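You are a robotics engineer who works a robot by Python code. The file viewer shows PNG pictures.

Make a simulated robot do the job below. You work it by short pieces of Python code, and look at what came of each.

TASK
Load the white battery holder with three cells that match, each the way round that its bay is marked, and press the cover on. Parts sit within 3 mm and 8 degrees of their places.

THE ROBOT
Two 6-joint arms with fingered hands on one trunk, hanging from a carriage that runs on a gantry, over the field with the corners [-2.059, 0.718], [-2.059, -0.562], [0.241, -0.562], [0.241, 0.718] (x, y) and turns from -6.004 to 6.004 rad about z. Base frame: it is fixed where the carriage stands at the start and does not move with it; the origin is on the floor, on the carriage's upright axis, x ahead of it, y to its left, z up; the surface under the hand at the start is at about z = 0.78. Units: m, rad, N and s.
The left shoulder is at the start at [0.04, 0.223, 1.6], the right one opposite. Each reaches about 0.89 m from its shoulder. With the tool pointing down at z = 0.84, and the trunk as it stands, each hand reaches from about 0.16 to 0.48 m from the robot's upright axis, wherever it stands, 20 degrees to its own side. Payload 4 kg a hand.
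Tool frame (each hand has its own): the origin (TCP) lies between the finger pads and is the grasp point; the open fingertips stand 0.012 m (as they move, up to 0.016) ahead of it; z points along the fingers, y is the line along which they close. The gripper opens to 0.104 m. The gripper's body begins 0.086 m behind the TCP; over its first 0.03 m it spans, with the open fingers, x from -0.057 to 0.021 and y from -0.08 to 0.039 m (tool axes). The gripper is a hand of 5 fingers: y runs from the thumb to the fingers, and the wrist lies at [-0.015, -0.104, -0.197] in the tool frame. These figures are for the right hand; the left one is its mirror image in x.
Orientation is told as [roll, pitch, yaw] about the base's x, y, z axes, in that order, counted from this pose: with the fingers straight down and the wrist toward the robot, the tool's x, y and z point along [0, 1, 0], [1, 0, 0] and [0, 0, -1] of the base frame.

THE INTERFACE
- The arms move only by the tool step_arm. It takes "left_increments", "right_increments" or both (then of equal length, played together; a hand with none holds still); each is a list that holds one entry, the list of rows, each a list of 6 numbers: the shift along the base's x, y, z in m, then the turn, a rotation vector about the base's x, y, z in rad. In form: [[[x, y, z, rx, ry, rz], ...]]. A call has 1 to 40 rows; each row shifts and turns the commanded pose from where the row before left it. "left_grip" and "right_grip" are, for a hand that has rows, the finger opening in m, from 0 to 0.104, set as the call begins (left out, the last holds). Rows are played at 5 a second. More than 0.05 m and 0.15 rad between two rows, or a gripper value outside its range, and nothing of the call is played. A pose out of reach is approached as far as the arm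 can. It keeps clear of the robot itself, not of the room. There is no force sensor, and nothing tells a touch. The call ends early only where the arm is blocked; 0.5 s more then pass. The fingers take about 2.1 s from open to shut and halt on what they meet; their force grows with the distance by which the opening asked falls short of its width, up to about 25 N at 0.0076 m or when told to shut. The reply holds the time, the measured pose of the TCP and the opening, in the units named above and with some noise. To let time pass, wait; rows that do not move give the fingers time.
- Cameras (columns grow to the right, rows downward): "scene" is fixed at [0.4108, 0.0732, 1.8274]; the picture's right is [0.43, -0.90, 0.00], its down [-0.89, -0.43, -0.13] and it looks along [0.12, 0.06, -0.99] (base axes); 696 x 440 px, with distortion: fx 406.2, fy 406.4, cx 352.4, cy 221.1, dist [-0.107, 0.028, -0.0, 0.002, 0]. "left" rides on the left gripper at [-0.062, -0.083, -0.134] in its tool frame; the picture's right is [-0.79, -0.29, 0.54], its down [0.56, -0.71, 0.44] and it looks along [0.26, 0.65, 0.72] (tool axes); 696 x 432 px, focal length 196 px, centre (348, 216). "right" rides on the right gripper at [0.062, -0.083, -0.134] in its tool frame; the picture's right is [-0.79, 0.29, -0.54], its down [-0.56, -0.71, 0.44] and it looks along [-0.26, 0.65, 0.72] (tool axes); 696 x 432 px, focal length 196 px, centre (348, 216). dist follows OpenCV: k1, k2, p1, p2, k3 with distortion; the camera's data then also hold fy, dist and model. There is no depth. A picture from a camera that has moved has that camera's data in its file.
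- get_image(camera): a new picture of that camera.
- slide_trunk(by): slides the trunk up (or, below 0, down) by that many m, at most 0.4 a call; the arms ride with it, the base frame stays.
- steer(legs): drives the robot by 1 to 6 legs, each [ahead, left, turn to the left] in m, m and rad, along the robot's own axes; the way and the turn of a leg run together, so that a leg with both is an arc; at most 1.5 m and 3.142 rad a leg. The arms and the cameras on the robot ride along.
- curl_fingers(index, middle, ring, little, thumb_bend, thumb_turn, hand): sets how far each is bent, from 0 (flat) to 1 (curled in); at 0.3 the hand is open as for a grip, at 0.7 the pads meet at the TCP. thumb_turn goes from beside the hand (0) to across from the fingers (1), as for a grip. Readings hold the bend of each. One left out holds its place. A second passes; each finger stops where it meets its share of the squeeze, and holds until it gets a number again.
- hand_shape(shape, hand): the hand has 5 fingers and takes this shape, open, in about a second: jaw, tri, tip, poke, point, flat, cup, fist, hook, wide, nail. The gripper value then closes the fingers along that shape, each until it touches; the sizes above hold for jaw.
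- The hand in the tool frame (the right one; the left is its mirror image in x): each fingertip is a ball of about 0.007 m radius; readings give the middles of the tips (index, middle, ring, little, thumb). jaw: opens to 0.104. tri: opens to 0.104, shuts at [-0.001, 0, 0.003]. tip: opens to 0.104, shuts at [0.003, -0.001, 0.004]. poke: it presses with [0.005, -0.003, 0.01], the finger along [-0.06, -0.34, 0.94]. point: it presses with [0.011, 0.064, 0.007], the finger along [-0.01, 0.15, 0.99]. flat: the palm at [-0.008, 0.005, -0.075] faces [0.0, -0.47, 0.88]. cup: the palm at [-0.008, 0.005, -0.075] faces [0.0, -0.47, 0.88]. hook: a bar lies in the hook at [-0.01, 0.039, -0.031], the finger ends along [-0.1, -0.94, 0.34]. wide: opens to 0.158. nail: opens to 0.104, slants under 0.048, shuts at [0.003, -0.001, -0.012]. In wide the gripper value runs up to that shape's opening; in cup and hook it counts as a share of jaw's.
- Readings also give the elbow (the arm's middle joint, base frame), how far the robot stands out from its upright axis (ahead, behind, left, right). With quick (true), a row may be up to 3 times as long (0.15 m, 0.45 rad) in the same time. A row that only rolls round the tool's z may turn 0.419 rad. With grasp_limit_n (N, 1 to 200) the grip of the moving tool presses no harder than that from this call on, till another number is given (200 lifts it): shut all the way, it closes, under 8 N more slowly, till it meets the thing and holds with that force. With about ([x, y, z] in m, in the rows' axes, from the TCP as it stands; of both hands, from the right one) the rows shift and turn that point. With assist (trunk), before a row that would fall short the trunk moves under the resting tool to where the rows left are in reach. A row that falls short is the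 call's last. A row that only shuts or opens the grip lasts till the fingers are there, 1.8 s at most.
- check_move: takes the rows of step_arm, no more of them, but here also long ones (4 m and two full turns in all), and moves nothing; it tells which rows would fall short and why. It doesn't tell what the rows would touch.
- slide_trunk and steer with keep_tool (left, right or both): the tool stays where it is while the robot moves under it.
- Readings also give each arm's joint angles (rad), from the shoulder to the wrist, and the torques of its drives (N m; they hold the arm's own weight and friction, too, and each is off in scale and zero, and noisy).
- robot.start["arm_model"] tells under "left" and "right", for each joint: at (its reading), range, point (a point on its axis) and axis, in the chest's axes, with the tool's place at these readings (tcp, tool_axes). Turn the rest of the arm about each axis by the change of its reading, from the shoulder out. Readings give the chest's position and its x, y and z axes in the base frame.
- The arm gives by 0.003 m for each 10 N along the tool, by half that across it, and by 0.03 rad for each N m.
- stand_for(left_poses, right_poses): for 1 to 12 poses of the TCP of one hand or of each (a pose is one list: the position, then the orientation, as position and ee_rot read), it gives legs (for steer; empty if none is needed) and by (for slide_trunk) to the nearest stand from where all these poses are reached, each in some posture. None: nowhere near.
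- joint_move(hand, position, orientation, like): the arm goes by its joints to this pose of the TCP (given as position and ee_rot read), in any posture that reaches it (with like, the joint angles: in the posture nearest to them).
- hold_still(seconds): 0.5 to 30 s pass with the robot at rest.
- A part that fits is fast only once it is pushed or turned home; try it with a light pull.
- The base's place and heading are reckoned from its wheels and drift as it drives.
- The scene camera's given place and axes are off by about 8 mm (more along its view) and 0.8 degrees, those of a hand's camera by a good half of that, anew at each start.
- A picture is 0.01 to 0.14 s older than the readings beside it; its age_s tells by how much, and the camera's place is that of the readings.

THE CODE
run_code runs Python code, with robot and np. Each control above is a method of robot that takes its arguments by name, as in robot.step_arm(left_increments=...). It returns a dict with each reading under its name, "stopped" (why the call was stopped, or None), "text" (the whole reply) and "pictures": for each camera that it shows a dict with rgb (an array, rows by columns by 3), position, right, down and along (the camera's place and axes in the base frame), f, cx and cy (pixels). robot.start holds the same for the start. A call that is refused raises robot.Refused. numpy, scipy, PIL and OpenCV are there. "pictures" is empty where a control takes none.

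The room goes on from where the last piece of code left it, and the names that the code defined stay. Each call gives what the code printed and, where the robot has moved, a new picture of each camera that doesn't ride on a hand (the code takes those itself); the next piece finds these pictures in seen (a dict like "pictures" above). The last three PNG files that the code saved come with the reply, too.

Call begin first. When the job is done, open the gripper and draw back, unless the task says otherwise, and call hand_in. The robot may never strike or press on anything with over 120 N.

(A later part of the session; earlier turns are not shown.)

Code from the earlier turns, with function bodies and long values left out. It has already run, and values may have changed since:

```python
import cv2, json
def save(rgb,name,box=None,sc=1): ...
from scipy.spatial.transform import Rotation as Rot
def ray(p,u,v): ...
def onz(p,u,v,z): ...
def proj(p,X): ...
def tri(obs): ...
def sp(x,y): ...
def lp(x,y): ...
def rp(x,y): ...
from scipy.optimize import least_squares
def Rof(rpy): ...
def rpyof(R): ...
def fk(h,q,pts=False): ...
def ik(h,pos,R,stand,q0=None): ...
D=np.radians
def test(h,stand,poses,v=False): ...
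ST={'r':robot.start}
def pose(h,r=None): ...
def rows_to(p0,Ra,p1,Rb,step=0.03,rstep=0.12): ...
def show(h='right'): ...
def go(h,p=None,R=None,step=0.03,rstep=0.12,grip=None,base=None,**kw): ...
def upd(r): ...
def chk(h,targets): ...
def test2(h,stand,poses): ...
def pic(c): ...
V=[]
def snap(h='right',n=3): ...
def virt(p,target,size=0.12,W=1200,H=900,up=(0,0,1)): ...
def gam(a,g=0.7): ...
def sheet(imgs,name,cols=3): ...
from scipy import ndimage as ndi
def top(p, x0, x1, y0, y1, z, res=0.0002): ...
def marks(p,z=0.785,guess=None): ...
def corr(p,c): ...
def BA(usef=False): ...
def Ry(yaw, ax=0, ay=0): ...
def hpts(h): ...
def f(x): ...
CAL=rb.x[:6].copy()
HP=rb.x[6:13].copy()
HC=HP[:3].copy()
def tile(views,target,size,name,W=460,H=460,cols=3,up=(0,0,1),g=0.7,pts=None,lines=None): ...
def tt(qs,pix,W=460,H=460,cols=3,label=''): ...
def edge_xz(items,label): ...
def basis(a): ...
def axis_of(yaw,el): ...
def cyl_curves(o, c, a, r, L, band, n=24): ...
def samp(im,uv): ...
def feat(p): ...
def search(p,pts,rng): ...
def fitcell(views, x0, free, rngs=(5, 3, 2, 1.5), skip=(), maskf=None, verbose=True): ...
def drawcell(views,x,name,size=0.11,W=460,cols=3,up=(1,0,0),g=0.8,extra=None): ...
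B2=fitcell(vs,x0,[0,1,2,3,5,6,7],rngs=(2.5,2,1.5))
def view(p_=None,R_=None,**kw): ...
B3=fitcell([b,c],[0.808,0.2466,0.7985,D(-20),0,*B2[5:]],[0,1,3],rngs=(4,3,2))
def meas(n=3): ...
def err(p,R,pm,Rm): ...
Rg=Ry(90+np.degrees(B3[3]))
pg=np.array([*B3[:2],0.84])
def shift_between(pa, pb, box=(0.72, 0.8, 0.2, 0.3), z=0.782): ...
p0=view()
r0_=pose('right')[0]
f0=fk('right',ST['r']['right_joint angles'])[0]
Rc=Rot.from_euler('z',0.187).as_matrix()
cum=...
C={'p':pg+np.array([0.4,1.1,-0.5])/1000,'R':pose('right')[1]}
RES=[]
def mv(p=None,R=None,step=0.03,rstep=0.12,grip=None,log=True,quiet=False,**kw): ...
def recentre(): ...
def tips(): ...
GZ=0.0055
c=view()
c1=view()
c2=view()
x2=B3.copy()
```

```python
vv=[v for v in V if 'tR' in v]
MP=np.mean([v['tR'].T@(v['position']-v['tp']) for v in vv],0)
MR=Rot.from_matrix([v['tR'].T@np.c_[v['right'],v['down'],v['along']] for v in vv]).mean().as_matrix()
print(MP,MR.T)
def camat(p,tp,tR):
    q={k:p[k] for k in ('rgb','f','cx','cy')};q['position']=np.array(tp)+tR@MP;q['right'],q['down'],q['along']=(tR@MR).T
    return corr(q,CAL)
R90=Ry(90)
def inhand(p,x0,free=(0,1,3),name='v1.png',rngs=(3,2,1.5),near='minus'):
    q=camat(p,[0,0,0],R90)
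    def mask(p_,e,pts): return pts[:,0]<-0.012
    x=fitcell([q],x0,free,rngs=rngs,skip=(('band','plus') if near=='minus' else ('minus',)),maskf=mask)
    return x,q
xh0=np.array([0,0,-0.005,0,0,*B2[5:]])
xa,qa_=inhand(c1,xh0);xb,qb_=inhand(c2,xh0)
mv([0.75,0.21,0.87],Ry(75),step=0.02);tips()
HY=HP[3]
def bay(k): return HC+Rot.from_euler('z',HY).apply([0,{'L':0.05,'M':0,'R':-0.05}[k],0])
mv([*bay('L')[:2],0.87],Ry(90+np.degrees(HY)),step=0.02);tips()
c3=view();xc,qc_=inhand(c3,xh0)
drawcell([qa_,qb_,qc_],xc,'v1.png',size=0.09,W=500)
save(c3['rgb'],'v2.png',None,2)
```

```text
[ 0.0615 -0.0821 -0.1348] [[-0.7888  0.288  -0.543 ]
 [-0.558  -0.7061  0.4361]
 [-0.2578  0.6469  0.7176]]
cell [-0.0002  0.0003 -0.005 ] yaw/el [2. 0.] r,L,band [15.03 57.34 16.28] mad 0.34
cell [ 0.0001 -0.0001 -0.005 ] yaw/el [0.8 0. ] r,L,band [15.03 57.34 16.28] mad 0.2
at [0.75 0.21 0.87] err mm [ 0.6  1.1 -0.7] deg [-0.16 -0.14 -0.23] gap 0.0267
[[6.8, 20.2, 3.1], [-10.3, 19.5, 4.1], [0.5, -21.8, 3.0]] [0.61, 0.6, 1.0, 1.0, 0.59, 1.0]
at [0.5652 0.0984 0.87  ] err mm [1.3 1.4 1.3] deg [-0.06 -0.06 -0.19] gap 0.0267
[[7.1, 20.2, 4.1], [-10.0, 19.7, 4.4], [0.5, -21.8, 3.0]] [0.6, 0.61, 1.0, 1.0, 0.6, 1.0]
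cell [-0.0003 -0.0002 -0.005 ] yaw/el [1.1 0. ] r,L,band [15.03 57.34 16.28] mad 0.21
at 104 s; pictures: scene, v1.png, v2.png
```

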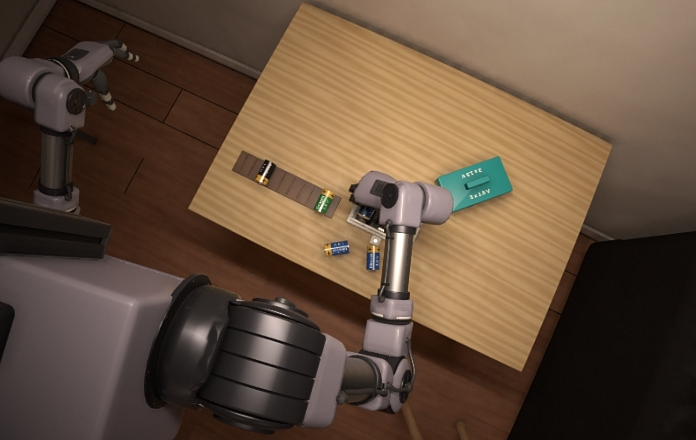

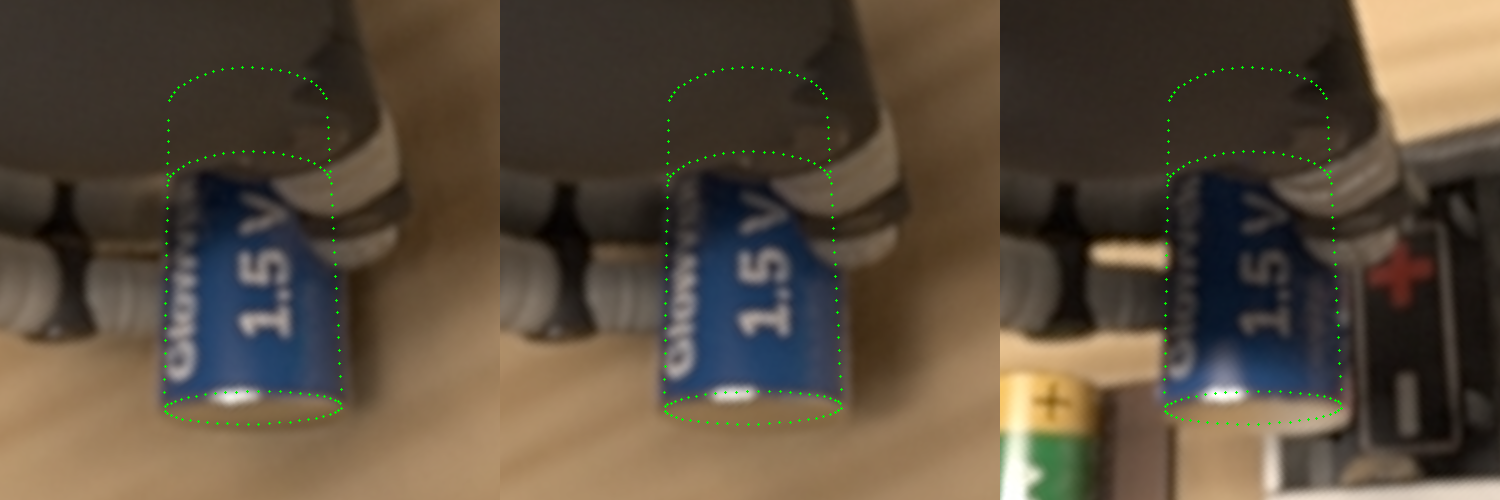

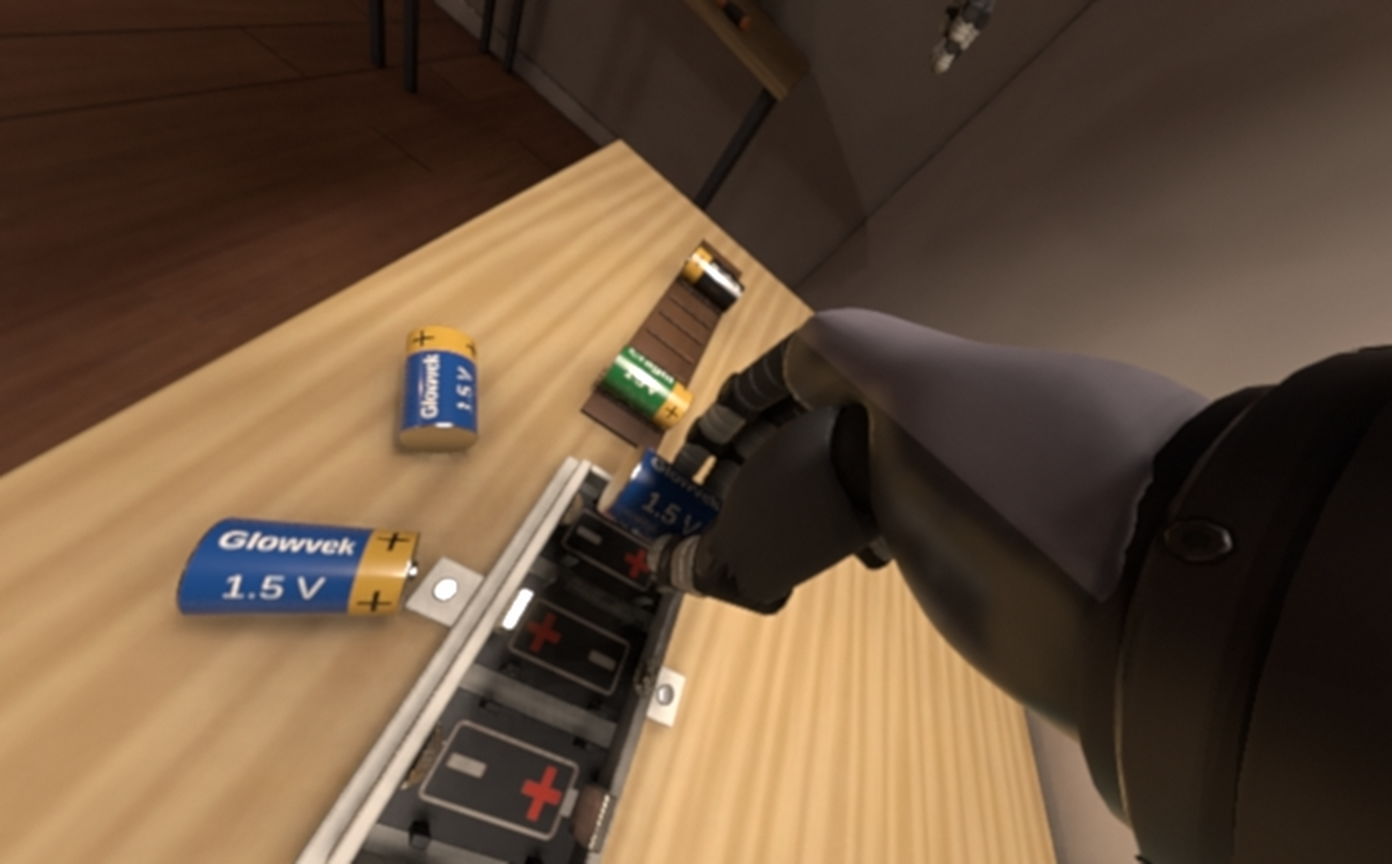

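```python
HM=hpts(HP)
def locate(p,keys=('pM','pR','mM','mR','pL','mL'),name=None):
    q=camat(p,C['p'],C['R']);im,P=top(q,0.51,0.62,-0.03,0.125,HC[2])
    red=(im[...,0]-im[...,1])-np.abs(im[...,1]-im[...,2]);g=im.mean(-1);out={}
    for k in keys:
        c=HM[k]
        if k[0]=='p': w=(abs(P[...,0]-c[0])<0.011)&(abs(P[...,1]-c[1])<0.0105);d=red;rg=(100,190)
        else: w=(abs(P[...,0]-c[0])<0.0095)&(abs(P[...,1]-c[1])<0.006);d=g;rg=(42,85)
        if (im.sum(-1)[w]<0.5).any(): continue
        lo,hi=np.percentile(d[w],20),np.percentile(d[w],92)
        lab,n=ndi.label(w&(d>(lo+hi)/2))
        if n==0:continue
        a=lab==1+np.argmax(np.bincount(lab.ravel())[1:])
        if rg[0]<a.sum()*0.04<rg[1]: out[k]=(P[a].mean(0)-c)[:2]*1000
    print({k:np.round(v,1).tolist() for k,v in out.items()})
    if name: save(gam(im,0.6),name)
    return out
locate(c3)
Rl=Ry(90+np.degrees(HY)-1.0)
zc=HC[2]+0.0166
mv([*bay('L')[:2],zc+0.005+0.030],Rl,step=0.01)
c4=view();locate(c4,name='v1.png');xc,qc_=inhand(c4,xh0)
save(gam(virt(camat(c4,C['p'],C['R']),bay('L')+[-0.01,0,0.02],0.11,900,800,up=(1,0,0))['rgb'],0.6),'v2.png')
```

```text
{'pM': [0.0, -2.0], 'pR': [-0.2, -1.5], 'mM': [-0.6, -1.8], 'mR': [-0.3, -1.4], 'pL': [-1.1, -2.1], 'mL': [-0.9, -2.1]}
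at [0.5652 0.0984 0.8489] err mm [-0.   1.1  0.4] deg [-0.46 -0.22 -0.1 ] gap 0.0267
{'pM': [0.3, -1.3], 'pR': [-0.2, -1.1], 'mM': [-0.4, -1.2], 'mR': [-0.2, -1.0], 'mL': [-0.2, -1.2]}
code10:18: RuntimeWarning: invalid value encountered in power
  def gam(a,g=0.7): return 255*(np.asarray(a)/255.)**g
code1:7: RuntimeWarning: invalid value encountered in cast
  im=Image.fromarray(np.asarray(rgb).astype(np.uint8))
cell [-0.0001 -0.0006 -0.005 ] yaw/el [0.2 0. ] r,L,band [15.03 57.34 16.28] mad 0.15
at 106 s; pictures: scene, v1.png, v2.png
```

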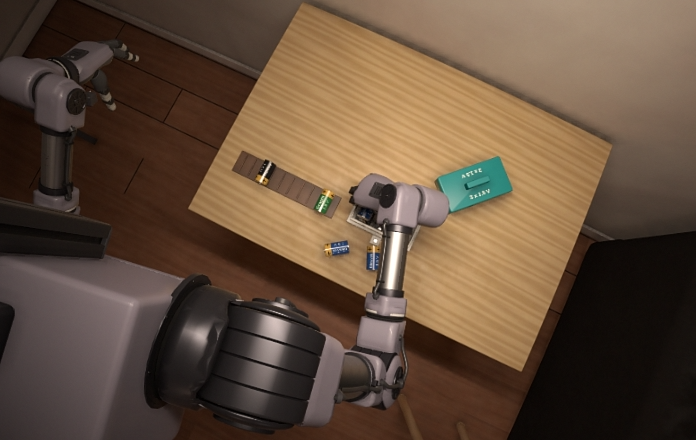

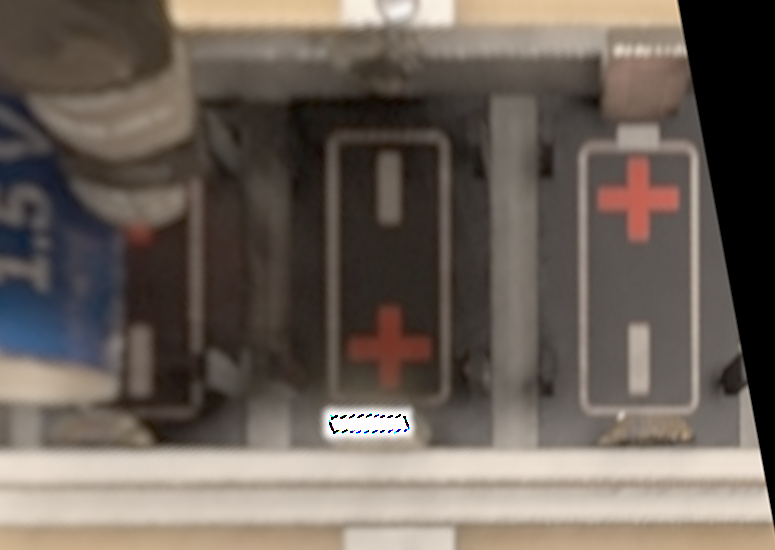

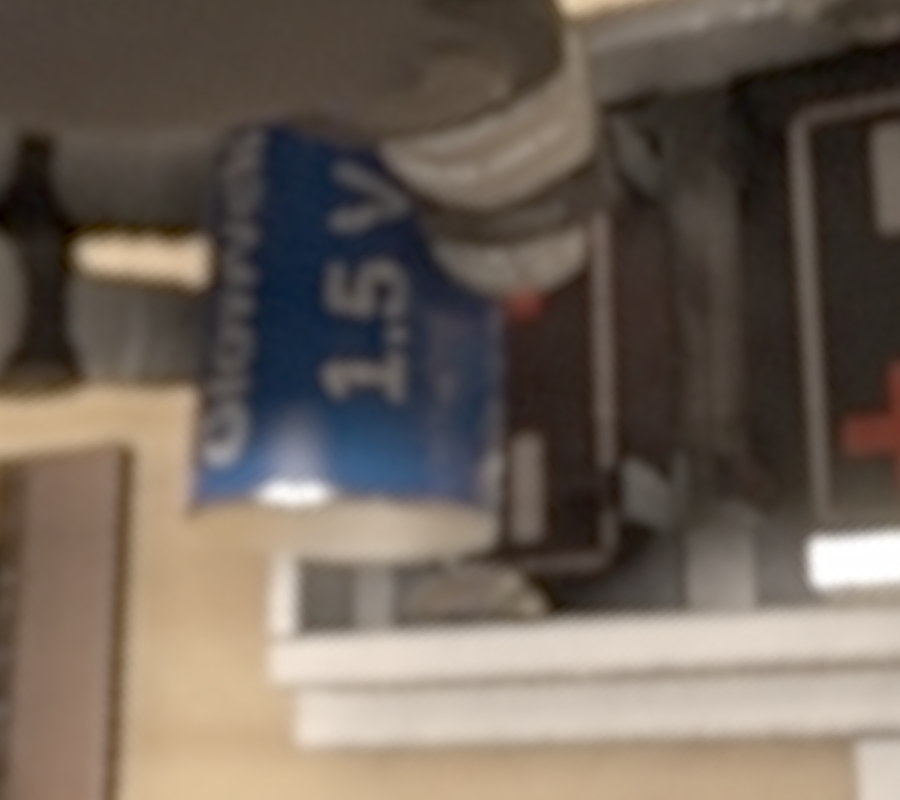

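```python
def gam(a,g=0.7): return 255*(np.clip(np.asarray(a),0,255)/255.)**g
def tq():
    return np.round(ST['r']['right_joint torques'],2)
def descend(k,off,R,hs,gz=0.005,keys=('pM','pR','mM','mR'),x0=None,near='minus',name='v1.png'):
    ims=[]
    for h in hs:
        mv([*(bay(k)[:2]+np.array(off)/1000),zc+gz+h/1000],R,step=0.003,log=False)
        c=view();locate(c,keys);tips();print('   h',h,'tq',tq())
        ims.append(gam(virt(camat(c,C['p'],C['R']),bay(k)+[-0.01,0,0.02],0.11,600,520,up=(1,0,0))['rgb'],0.6))
    sheet(ims,name,2 if len(ims)>1 else 1);return c
Rl=Ry(90+np.degrees(HY)-0.5)
c=descend('L',(-0.7,-0.6),Rl,[24,19,14,10]);inhand(c,xh0)
```

```text
at [0.5645 0.0978 0.8429] err mm [-0.4  2.4  0.9] deg [-0.29 -0.11 -0.03] gap 0.0267
{'pM': [0.4, -1.1], 'pR': [-0.1, -1.1], 'mM': [-0.3, -1.0], 'mR': [-0.2, -1.0]}
[[7.1, 20.2, 4.1], [-10.0, 19.7, 4.4], [0.5, -21.8, 3.0]] [0.6, 0.61, 1.0, 1.0, 0.6, 1.0]
   h 24 tq [ 4.44  5.94 -0.7   5.77  0.    0.11  0.13]
at [0.5645 0.0978 0.8379] err mm [0.5 1.3 0.4] deg [-0.29 -0.11 -0.14] gap 0.0267
{'pM': [-0.8, -1.6], 'pR': [-1.5, -1.1], 'mM': [-1.8, -1.5], 'mR': [-1.4, -1.0]}
[[7.1, 20.2, 4.1], [-10.0, 19.7, 4.4], [0.5, -21.8, 3.0]] [0.6, 0.61, 1.0, 1.0, 0.6, 1.0]
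   h 19 tq [ 3.02  6.09 -0.68  5.03  0.05 -0.3   0.17]
at [0.5645 0.0978 0.8329] err mm [1.8 0.7 3.7] deg [-0.29 -0.11 -0.14] gap 0.0258
{'pM': [-2.6, -1.7], 'pR': [-3.3, -0.7], 'mM': [-3.3, -1.5], 'mR': [-2.9, -0.7]}
[[7.1, 20.2, 4.1], [-9.8, 19.2, 2.3], [-0.8, -21.7, 3.2]] [0.6, 0.61, 1.0, 1.0, 0.6, 1.0]
   h 14 tq [ 2.07  6.16 -0.67  3.83 -0.27 -0.39  0.1 ]
at [0.5645 0.0978 0.8289] err mm [1.4 1.2 5.9] deg [-0.29 -0.17  0.03] gap 0.026
{'pM': [-3.8, -2.1], 'mM': [-4.2, -2.0], 'mR': [-3.7, -0.3]}
[[7.1, 20.2, 4.1], [-9.8, 19.2, 2.3], [-0.8, -21.7, 3.2]] [0.6, 0.62, 1.0, 1.0, 0.6, 1.0]
   h 10 tq [ 1.01  5.21 -0.73  1.54 -0.62  0.18  0.  ]
cell [-0.0021  0.0003 -0.005 ] yaw/el [4.1 0. ] r,L,band [15.03 57.34 16.28] mad 0.24
at 111 s; pictures: scene, v1.png
```

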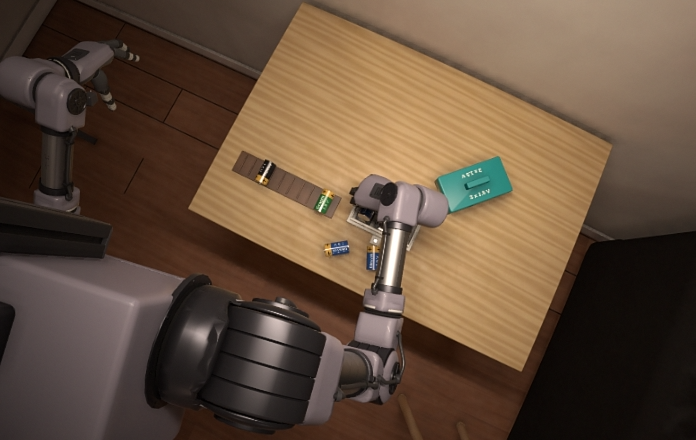

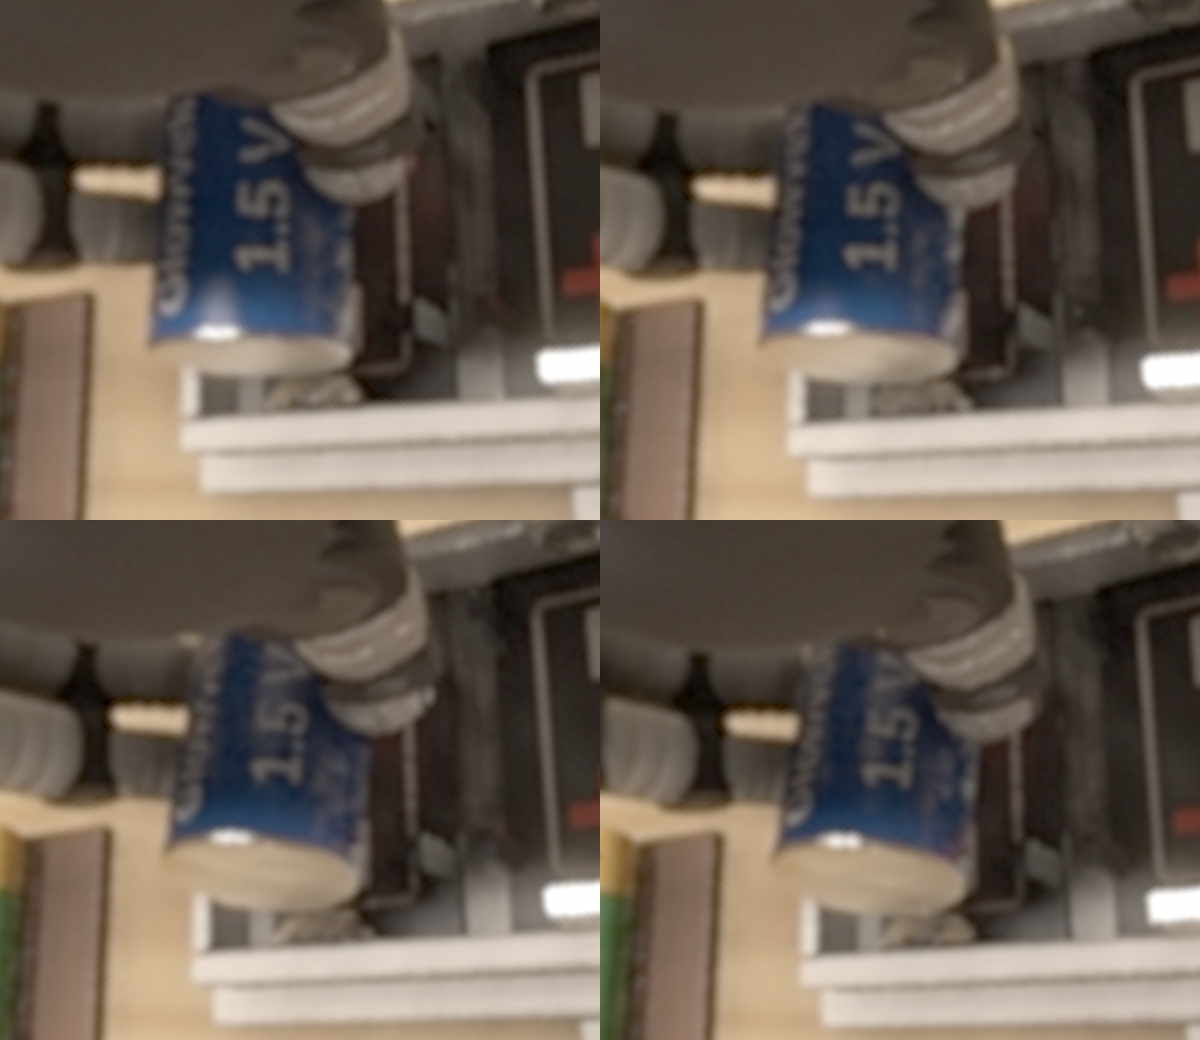

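```python
c_hit=c;C_hit=(C['p'].copy(),C['R'].copy())
hits=V[-4:]
mv(C['p']+[0,0,0.028],step=0.004,log=False);tips();print(tq())
c5=view();locate(c5,('pM','pR','mM','mR'))
q5=camat(c5,[0,0,0],R90)
save(gam(virt(q5,[-0.01,0,-0.005],0.08,900,900,up=(1,0,0))['rgb'],0.6),'v1.png')
save(gam(virt(camat(c_hit,*C_hit),bay('L')+[-0.02,0,0.02],0.08,900,900,up=(1,0,0))['rgb'],0.6),'v2.png')
```

```text
at [0.5645 0.0978 0.8569] err mm [ 0.8  1.2 -0.4] deg [-0.34 -0.11 -0.09] gap 0.026
[[6.8, 21.3, 3.3], [-9.8, 19.2, 2.3], [1.9, -20.5, 3.3]] [0.59, 0.61, 1.0, 1.0, 0.6, 1.0]
[ 4.53  6.98 -0.7   6.08  0.02  0.05  0.16]
{'pM': [-0.1, -0.6], 'pR': [-0.7, -0.4], 'mM': [-1.0, -0.5], 'mR': [-0.7, -0.4]}
at 113 s; pictures: scene, v1.png, v2.png
```

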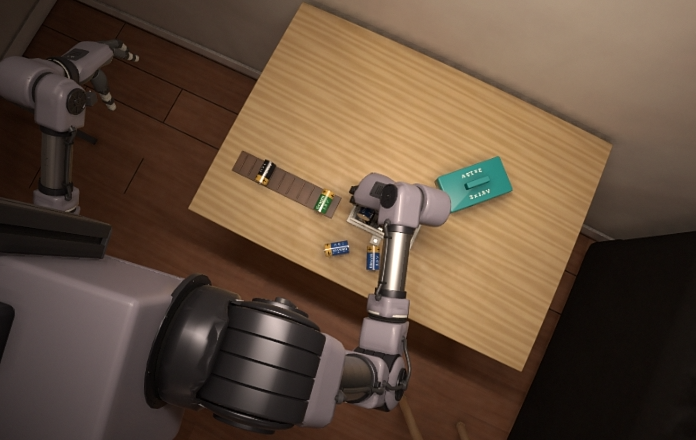

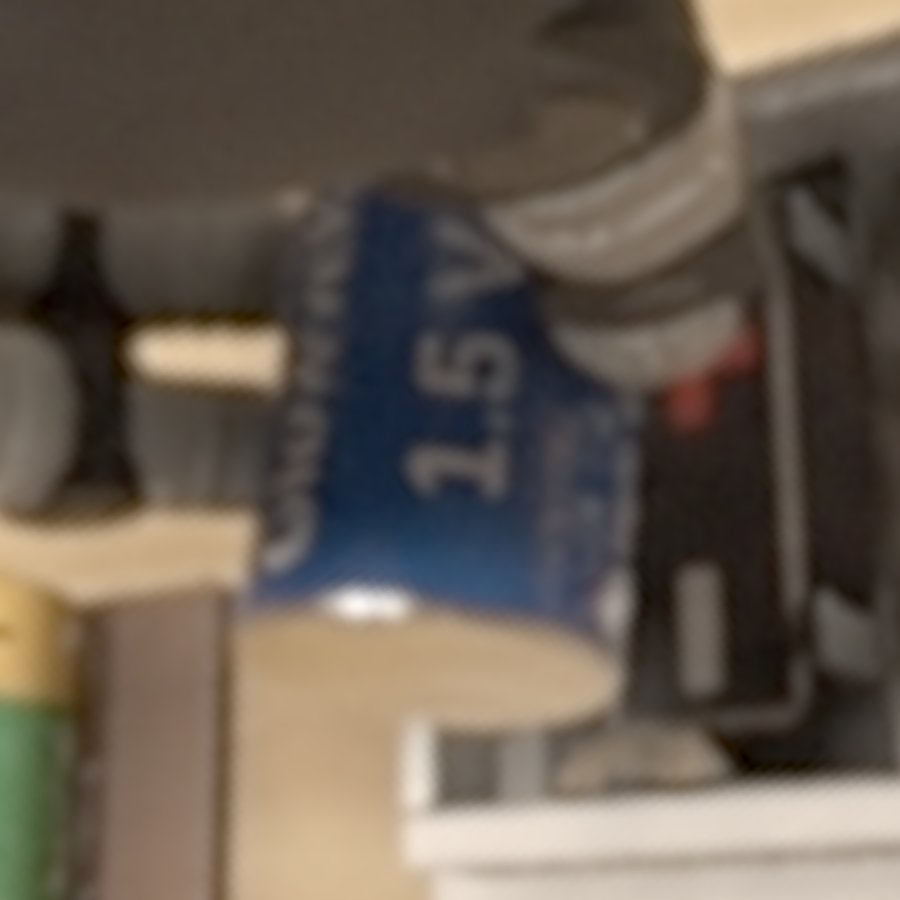

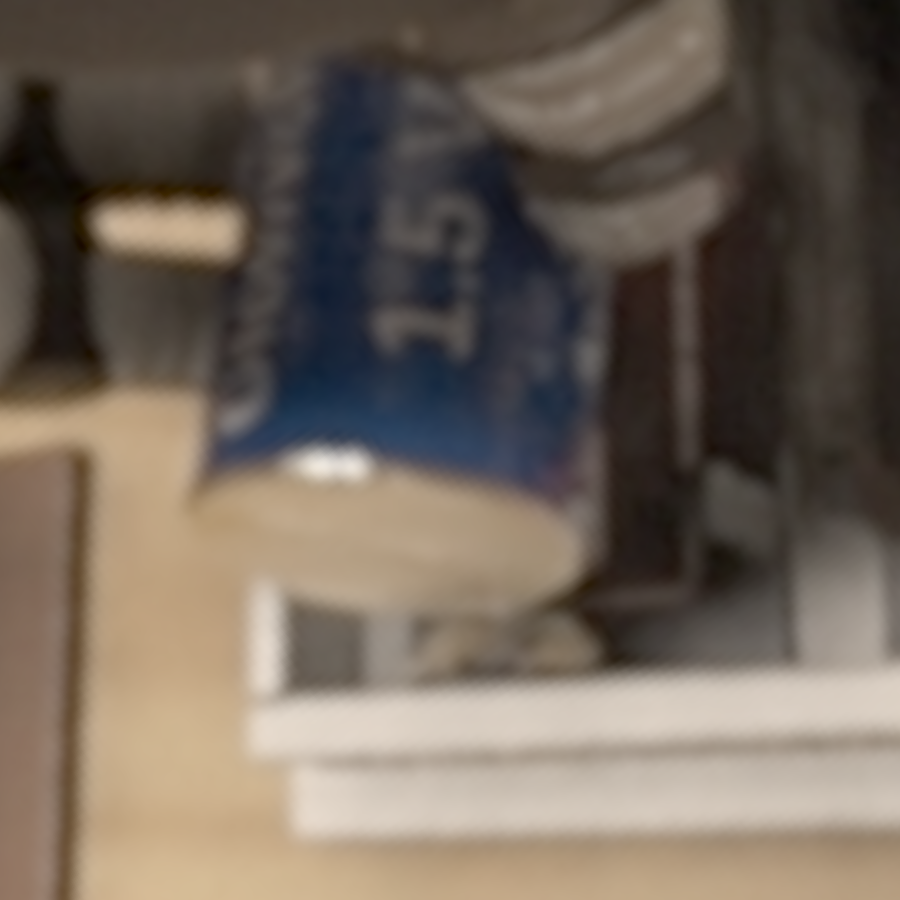

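```python
def rimfit(q,pix,x0,free,prior=None):
    # x: face centre(3), yaw, el, r
    x=np.array(x0,float);free=list(free);pix=np.array(pix,float)
    th=np.linspace(0,2*np.pi,1441)
    def f(z):
        y=x.copy();y[free]=z;a,b,u=basis(axis_of(y[3],y[4]))
        uv=proj(q,y[:3]+y[5]*(np.cos(th)[:,None]*b+np.sin(th)[:,None]*u))
        d=np.linalg.norm(uv[None]-pix[:,None],axis=2);k=d.argmin(1);t=np.gradient(uv,axis=0)[k];t/=np.linalg.norm(t,axis=1)[:,None]
        e=pix-uv[k];return t[:,0]*e[:,1]-t[:,1]*e[:,0]
    r=least_squares(f,x[free],x_scale=np.array([1e-3]*3+[.02]*2+[1e-3])[free],diff_step=None);x[free]=r.x
    print('face',np.round(x[:3]*1000,1),'yaw/el',np.round(np.degrees(x[3:5]),1),'r',round(x[5]*1000,2),'res',np.round(r.fun,1));return x
q4=virt(camat(c4,[0,0,0],R90),[-0.025,0,-0.005],0.05,900,500,up=(1,0,0));q5v=virt(q5,[-0.025,0,-0.005],0.05,900,500,up=(1,0,0))
qh=virt(camat(c_hit,[0,0,0],R90),[-0.025,0,-0.005],0.05,900,500,up=(1,0,0))
sheet([gam(q['rgb'],0.7) for q in (q4,q5v,qh)],'v1.png',1)
```

```text
at 113 s; pictures: v1.png
```

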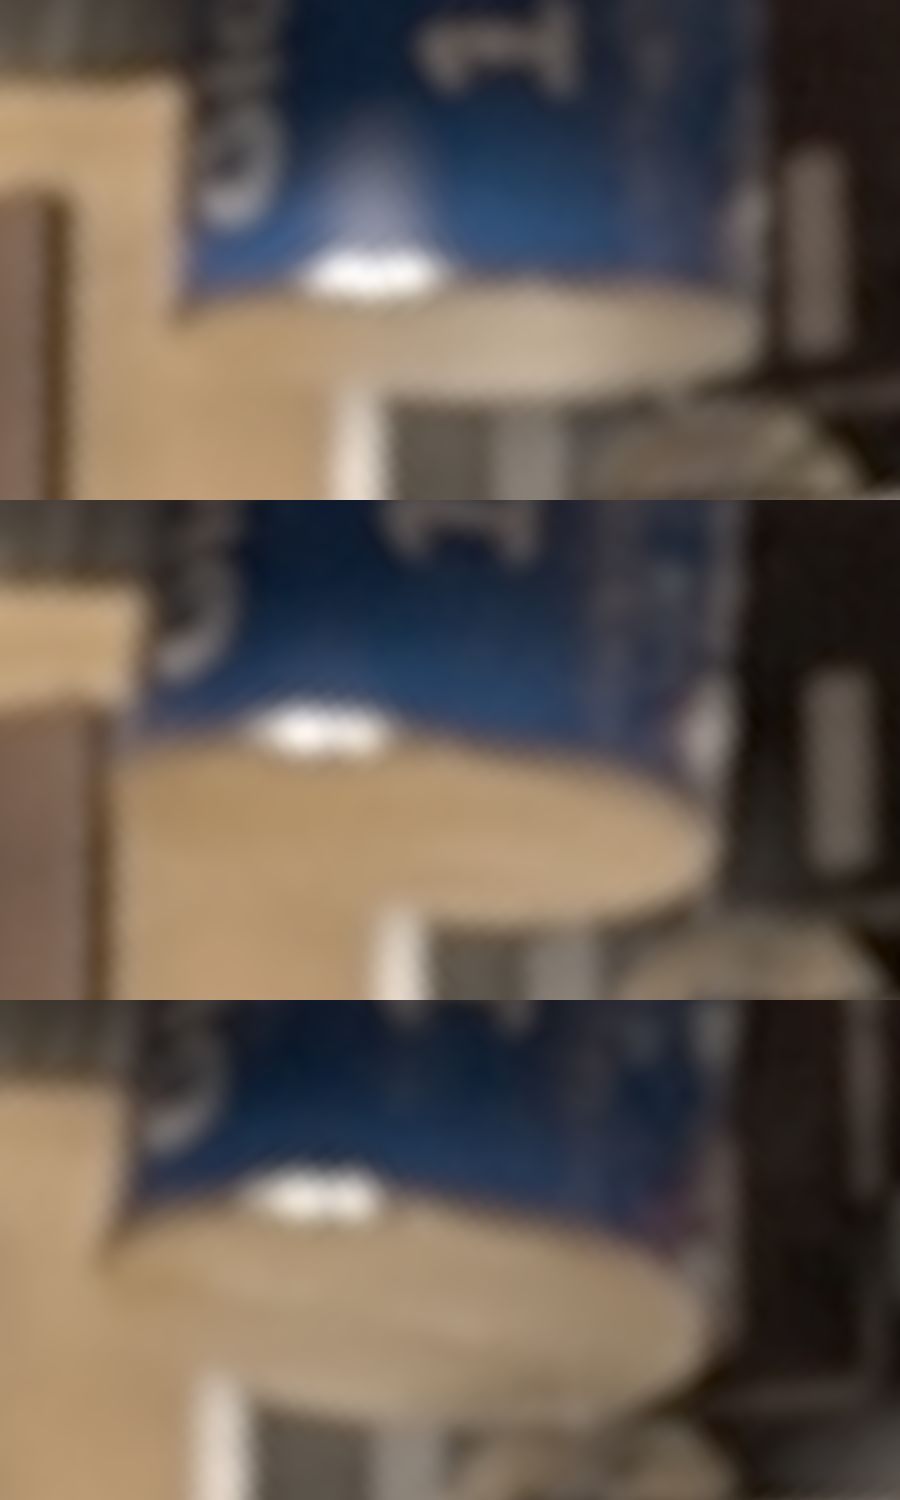

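```python
F4=rimfit(q4,[(180,325),(220,303),(280,292),(480,280),(560,281),(640,287),(720,300),(763,335),(730,368),(650,392),(540,402),(420,400)],[-0.029,0,-0.005,0,0,0.0165],[0,1,3,4,5])
r_=F4[5]
pk5=[(118,270),(160,250),(220,237),(420,237),(500,248),(580,263),(660,290),(718,345),(680,392),(600,418),(520,426),(450,425)]
pkh=[(105,255),(150,220),(220,203),(420,197),(500,210),(580,230),(660,265),(712,325),(680,385),(600,420),(480,432),(380,422),(280,400)]
F5=rimfit(q5v,pk5,[-0.029,0,-0.0,0,D(-8),r_],[0,1,2,3,4])
Fh=rimfit(qh,pkh,[-0.029,0,-0.0,0,D(-10),r_],[0,1,2,3,4])
F5=rimfit(q5v,pk5,[-0.029,F4[1],-0.0,0,D(-8),r_],[0,2,3,4])
Fh=rimfit(qh,pkh,[-0.029,F4[1],-0.0,0,D(-10),r_],[0,2,3,4])
```

```text
face [-30.5  -1.1  -5. ] yaw/el [ 1.6 -2.4] r 16.32 res [ 0.6 -2.5  0.5  3.3  1.6 -0.6 -5.   1.8  0.5 -3.  -1.2  2.4]
face [-31.6  -2.9   4.7] yaw/el [ 0.6 -8.8] r 16.32 res [ 1.3 -1.4 -1.8  1.4  2.3 -0.1 -2.  -0.1  1.7 -1.2 -1.1  0.6]
face [-30.2  -1.7   2.5] yaw/el [  1.4 -13. ] r 16.32 res [-0.6 -1.5  2.3  0.9  1.1 -0.8 -2.5  0.5  2.8 -2.5 -3.4  0.3  3.3]
face [-30.8  -1.1   1.2] yaw/el [ 0.1 -9.6] r 16.32 res [-2.6 -1.4 -0.3  3.   3.1 -0.3 -3.5 -3.   2.  -0.9 -1.5 -0.9]
face [-30.   -1.1   1.5] yaw/el [  1.4 -13.3] r 16.32 res [-2.4 -1.8  2.7  1.5  1.5 -0.8 -3.2 -1.4  2.  -2.5 -3.3  0.2  2.9]
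at 113 s; pictures: none, as the robot has not moved
```

```python
mv([0.5645,0.0978,0.875],Ry(90))
mv([0.69,0.13,0.86],Ry(90,0,-7),step=0.02)
for z in (0.83,0.812,0.806,0.8025):
    mv([0.69,0.13,z],step=0.005,log=False);print(tq())
mv(grip=0.04);tips()
mv(grip=0.05)
mv([0.69,0.13,0.84],Ry(90),step=0.01)
a=view([0.72,0.15,0.85],Ry(90)) if False else None
mv([0.725,0.15,0.85]);a=view();a=camat(a,C['p'],C['R'])
B3=fitcell([a],[0.69,0.13,0.7985,0,0,*B2[5:]],[0,1,3],rngs=(5,4,3,2))
drawcell([a],B3,'v1.png',cols=1,W=700)
```

```text
at [0.5645 0.0978 0.875 ] err mm [-0.8  1.6 -0.8] deg [-0.46 -0.11 -0.39] gap 0.0256
at [0.69 0.13 0.86] err mm [-0.5  2.2  0.2] deg [-0.23  0.01 -0.05] gap 0.0256
at [0.69 0.13 0.83] err mm [-0.1  1.  -0.1] deg [-0.23  0.01 -0.05] gap 0.0263
[ 9.25  5.51 -0.71  6.11  0.06  0.18  0.09]
at [0.69  0.13  0.812] err mm [-0.3  0.  -0.2] deg [-0.23  0.01 -0.05] gap 0.0263
[10.32  4.42 -0.58  6.15 -0.05  0.12  0.13]
at [0.69  0.13  0.806] err mm [ 0.6 -0.2 -1.2] deg [-0.23  0.01 -0.05] gap 0.0263
[ 9.97  4.72 -0.63  5.84 -0.03  0.18  0.07]
at [0.69   0.13   0.8025] err mm [-2.   1.   2.5] deg [-0.23 -0.1  -0.05] gap 0.0263
[ 8.85  4.24 -0.69  4.68 -0.24  0.43  0.02]
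at [0.69   0.13   0.8025] err mm [ 0.4  0.2 -0.8] deg [-0.23  0.01 -0.05] gap 0.041
[[8.4, 27.3, 3.8], [-10.3, 27.9, 3.7], [0.1, -28.6, 2.6]] [0.54, 0.54, 0.96, 0.97, 0.54, 1.0]
at [0.69   0.13   0.8025] err mm [ 0.4  0.2 -0.8] deg [-0.23  0.01 -0.05] gap 0.0485
at [0.69 0.13 0.84] err mm [-0.1 -0.2  0. ] deg [-0.4  -0.11 -0.1 ] gap 0.0488
at [0.725 0.15  0.85 ] err mm [ 0.2  1.2 -0.3] deg [-0.34  0.   -0.16] gap 0.0488
cell [0.6901 0.1298 0.7985] yaw/el [-1.6  0. ] r,L,band [15.03 57.34 16.28] mad 0.22
at 125 s; pictures: scene, v1.png
```

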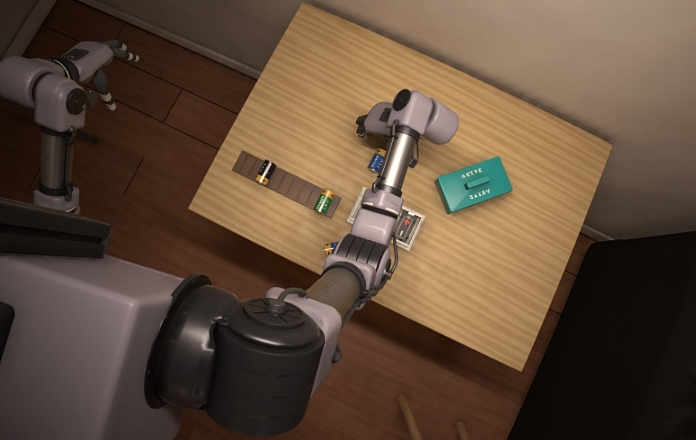

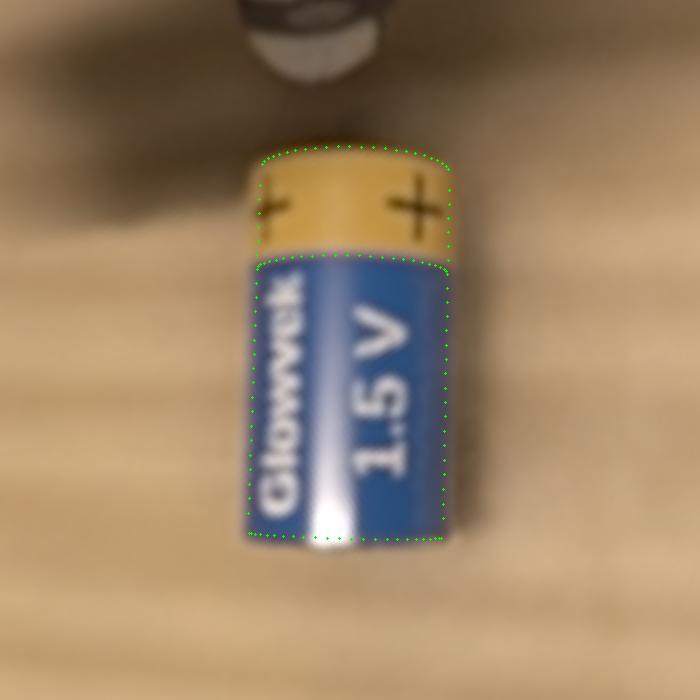

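```python
mv([0.778,0.16,0.83]);b=view();b=camat(b,C['p'],C['R'])
B3b=fitcell([b],B3,[0,1,3],rngs=(3,2,2))
ax=axis_of(B3b[3],0);ax0=axis_of(B3[3],0)
def ruler(q,x,t0):
    ax=axis_of(x[3],0);v=virt(q,x[:3]+ax*t0,0.04,700,500,up=(1,0,0));im=np.ascontiguousarray(gam(v['rgb'],0.9).astype(np.uint8))
    for t in np.arange(-4,4.1,2):
        uv=proj(v,x[:3]+ax*(t0+t/1000))[0];cv2.line(im,(int(uv[0])+70,int(uv[1])),(int(uv[0])+100,int(uv[1])),(0,255,0),1);cv2.putText(im,'%.0f'%(t0*1000+t),(int(uv[0])+105,int(uv[1])+4),0,0.45,(0,255,0))
    return im
sheet([ruler(b,B3b,0.030),ruler(a,B3,-0.030)],'v1.png',2)
print(b['position'],a['position'])
```

```text
at [0.778 0.16  0.83 ] err mm [-0.1  0.6 -0.7] deg [-0.34  0.   -0.16] gap 0.0488
cell [0.6901 0.1304 0.7985] yaw/el [-1.5  0. ] r,L,band [15.03 57.34 16.28] mad 0.27
[0.7207 0.0766 0.9657] [0.6677 0.0666 0.9857]
at 126 s; pictures: scene, v1.png
```

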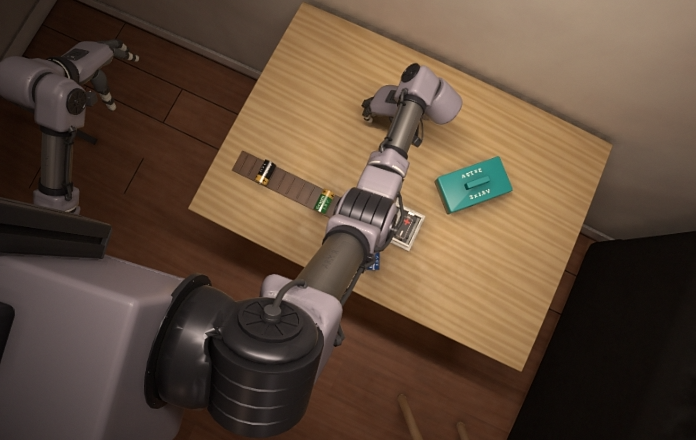

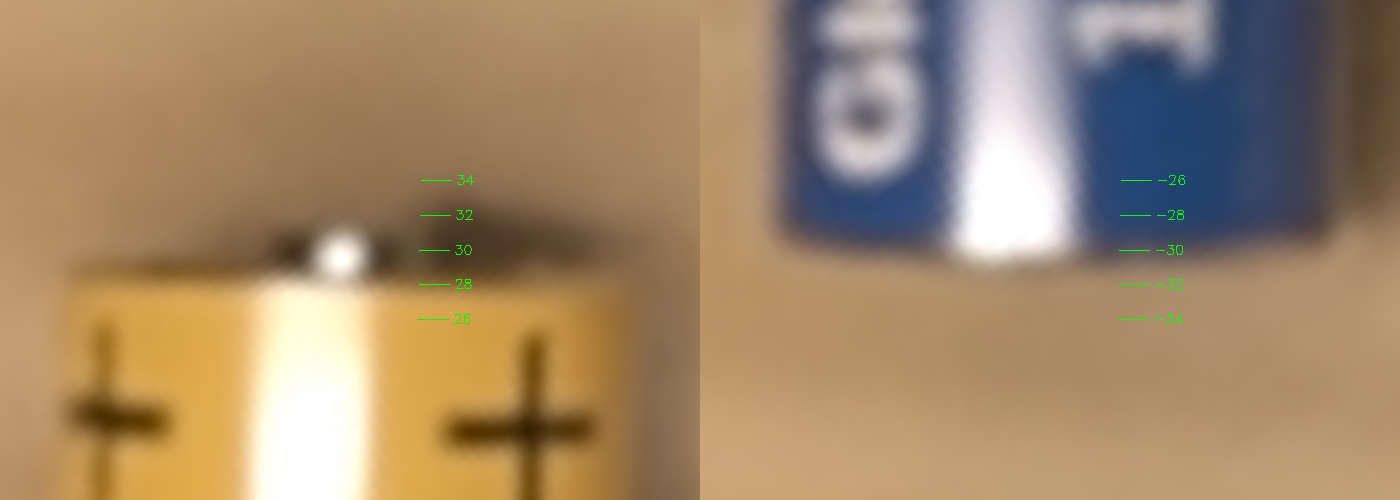

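```python
print(np.mean(RES[-8:],0));RES[:]=RES[-8:];recentre()
def pick(x,yawoff=90,gz=0.005,along=0.0,force=20,open_=0.05,yaw=None):
    R=Ry(yawoff+np.degrees(x[3]));c=x[:3]+axis_of(x[3],0)*along
    mv([*c[:2],0.84],R,grip=open_,step=0.02)
    mv([*c[:2],0.7985+gz],R,step=0.008)
    v=view();return camat(v,C['p'],C['R'])
B3=(B3+B3b)/2;B3[1]+=0.0008
v=pick(B3);drawcell([v],B3,'v1.png',cols=1,W=500)
mv(grip=0.04);mv(grip=0.0,grasp_limit_n=20);tips()
mv(C['p']+[0,0,0.02],step=0.005);tips()
mv(C['p']+[0,0,0.045],step=0.02)
c=view();xh,q=inhand(c,xh0);drawcell([q],xh,'v2.png',cols=1,W=500,size=0.09)
```

```text
[-0.0625  0.8625 -0.35   -0.3362 -0.0512 -0.1325]
recentre 8 [-0.0625  0.8625 -0.35   -0.3362 -0.0512 -0.1325] [0.3935 0.7565 0.4637 0.0926 0.0805 0.1063]
at [0.6901 0.1309 0.84  ] err mm [-0.7  1.9  1.6] deg [ 0.23  0.05 -0.06] gap 0.0488
at [0.6901 0.1309 0.8035] err mm [-0.6  0.9  1.7] deg [ 0.4  -0.01 -0.  ] gap 0.0488
at [0.6901 0.1309 0.8035] err mm [-0.7  0.8  1.9] deg [ 0.29  0.11 -0.06] gap 0.0394
at [0.6901 0.1309 0.8035] err mm [-0.7  0.7  2. ] deg [ 0.29  0.11 -0.06] gap 0.0283
[[7.5, 19.4, 2.8], [-9.9, 19.6, 3.5], [-0.4, -22.2, 3.6]] [0.61, 0.6, 0.96, 0.97, 0.58, 1.0]
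at [0.6901 0.1309 0.8235] err mm [-0.2  0.4  0.4] deg [ 0.29  0.11 -0.06] gap 0.0243
[[6.7, 18.6, 4.1], [-9.8, 19.3, 3.8], [-0.5, -20.9, 3.5]] [0.61, 0.61, 1.0, 1.0, 0.59, 1.0]
at [0.6901 0.1309 0.8685] err mm [-0.1  1.1  1.4] deg [ 0.29  0.11 -0.06] gap 0.0243
cell [-0.0008 -0.0008 -0.005 ] yaw/el [2.4 0. ] r,L,band [15.03 57.34 16.28] mad 0.18
at 134 s; pictures: scene, v1.png, v2.png
```

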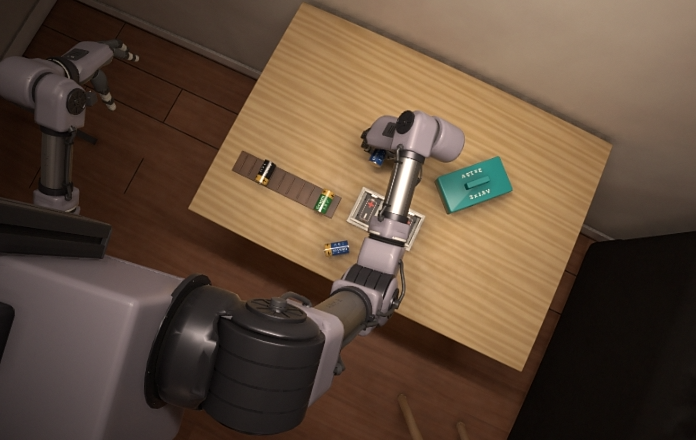

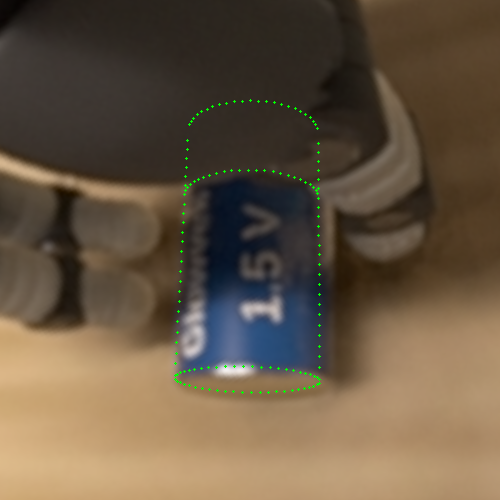

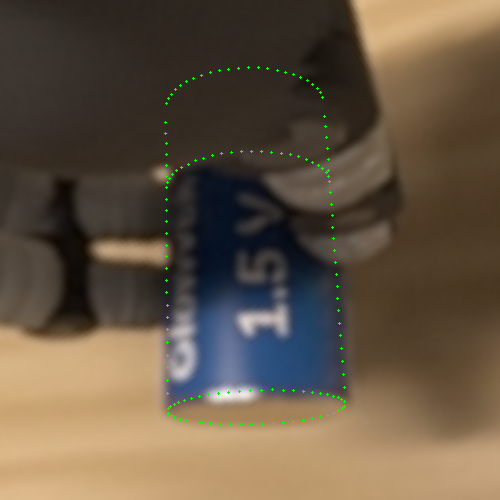

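```python
IH=dict(c=np.array([-0.0007,-0.0005,-0.0055]),yaw=1.5,sg=1)   # cell centre in the canonical hand frame; sg=+1: plus is far
OFF=np.array([0.,0.,0.])
def cellpose(k,bx,bz,th,y=0,roll=0):
    # bx: place of the minus face's lower edge from the bay centre toward plus (mm), bz its height over the floor (mm); th: plus end raised (deg)
    sg=IH['sg'];t=D(th)
    cx=bx-16.4*np.sin(t)+30*np.cos(t);cz=bz+16.4*np.cos(t)+30*np.sin(t)
    Rh=Rot.from_euler('z',HY).as_matrix()
    cw=bay(k)+Rh@np.array([sg*cx,y,cz])/1000+OFF/1000
    Rw=Rh@Rot.from_euler('y',-sg*t).as_matrix()@Rot.from_euler('x',D(roll)).as_matrix()@Rot.from_euler('z',D(-IH['yaw'])).as_matrix()
    return cw-Rw@IH['c'],Rw@R90
def look(k,keys=('pM','pR','mM','mR'),tx=-0.02):
    c=view();o=locate(c,keys)
    return c,gam(virt(camat(c,C['p'],C['R']),bay(k)+[tx,0,0.02],0.09,600,520,up=(1,0,0))['rgb'],0.6)
mv([0.60,0.10,0.875],Ry(90,0,-10))
ims=[]
for bz in (32,24):
    mv(*cellpose('L',-25,bz,15),step=0.01);c,im=look('L');ims.append(im);print(tq())
xh,q=inhand(c,xh0);tips()
sheet(ims,'v1.png',2)
```

```text
at [0.6   0.1   0.875] err mm [ 1.7 -0.2  0.4] deg [ 0.23  0.2  -0.1 ] gap 0.0243
at [0.5642 0.0989 0.8584] err mm [0.5 1.7 0.5] deg [0.02 0.27 0.  ] gap 0.024
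{'pM': [-0.3, -1.8], 'pR': [-0.8, -1.7], 'mM': [-0.7, -1.7], 'mR': [-0.7, -1.6]}
[ 2.54  6.47 -0.76  5.99 -0.11  0.36  0.13]
at [0.5642 0.0989 0.8504] err mm [-1.2  1.6  0.7] deg [0.08 0.33 0.06] gap 0.024
{'pM': [0.8, -1.3], 'pR': [-0.0, -1.0], 'mM': [0.1, -1.1], 'mR': [0.3, -0.9]}
[ 2.21  6.19 -0.68  6.12 -0.11  0.37  0.12]
cell [-0.0004 -0.0021 -0.005 ] yaw/el [0.4 0. ] r,L,band [15.03 57.34 16.28] mad 0.19
[[6.7, 18.6, 4.1], [-9.8, 19.3, 3.8], [0.3, -20.5, 2.7]] [0.61, 0.61, 1.0, 1.0, 0.59, 1.0]
at 139 s; pictures: scene, v1.png
```

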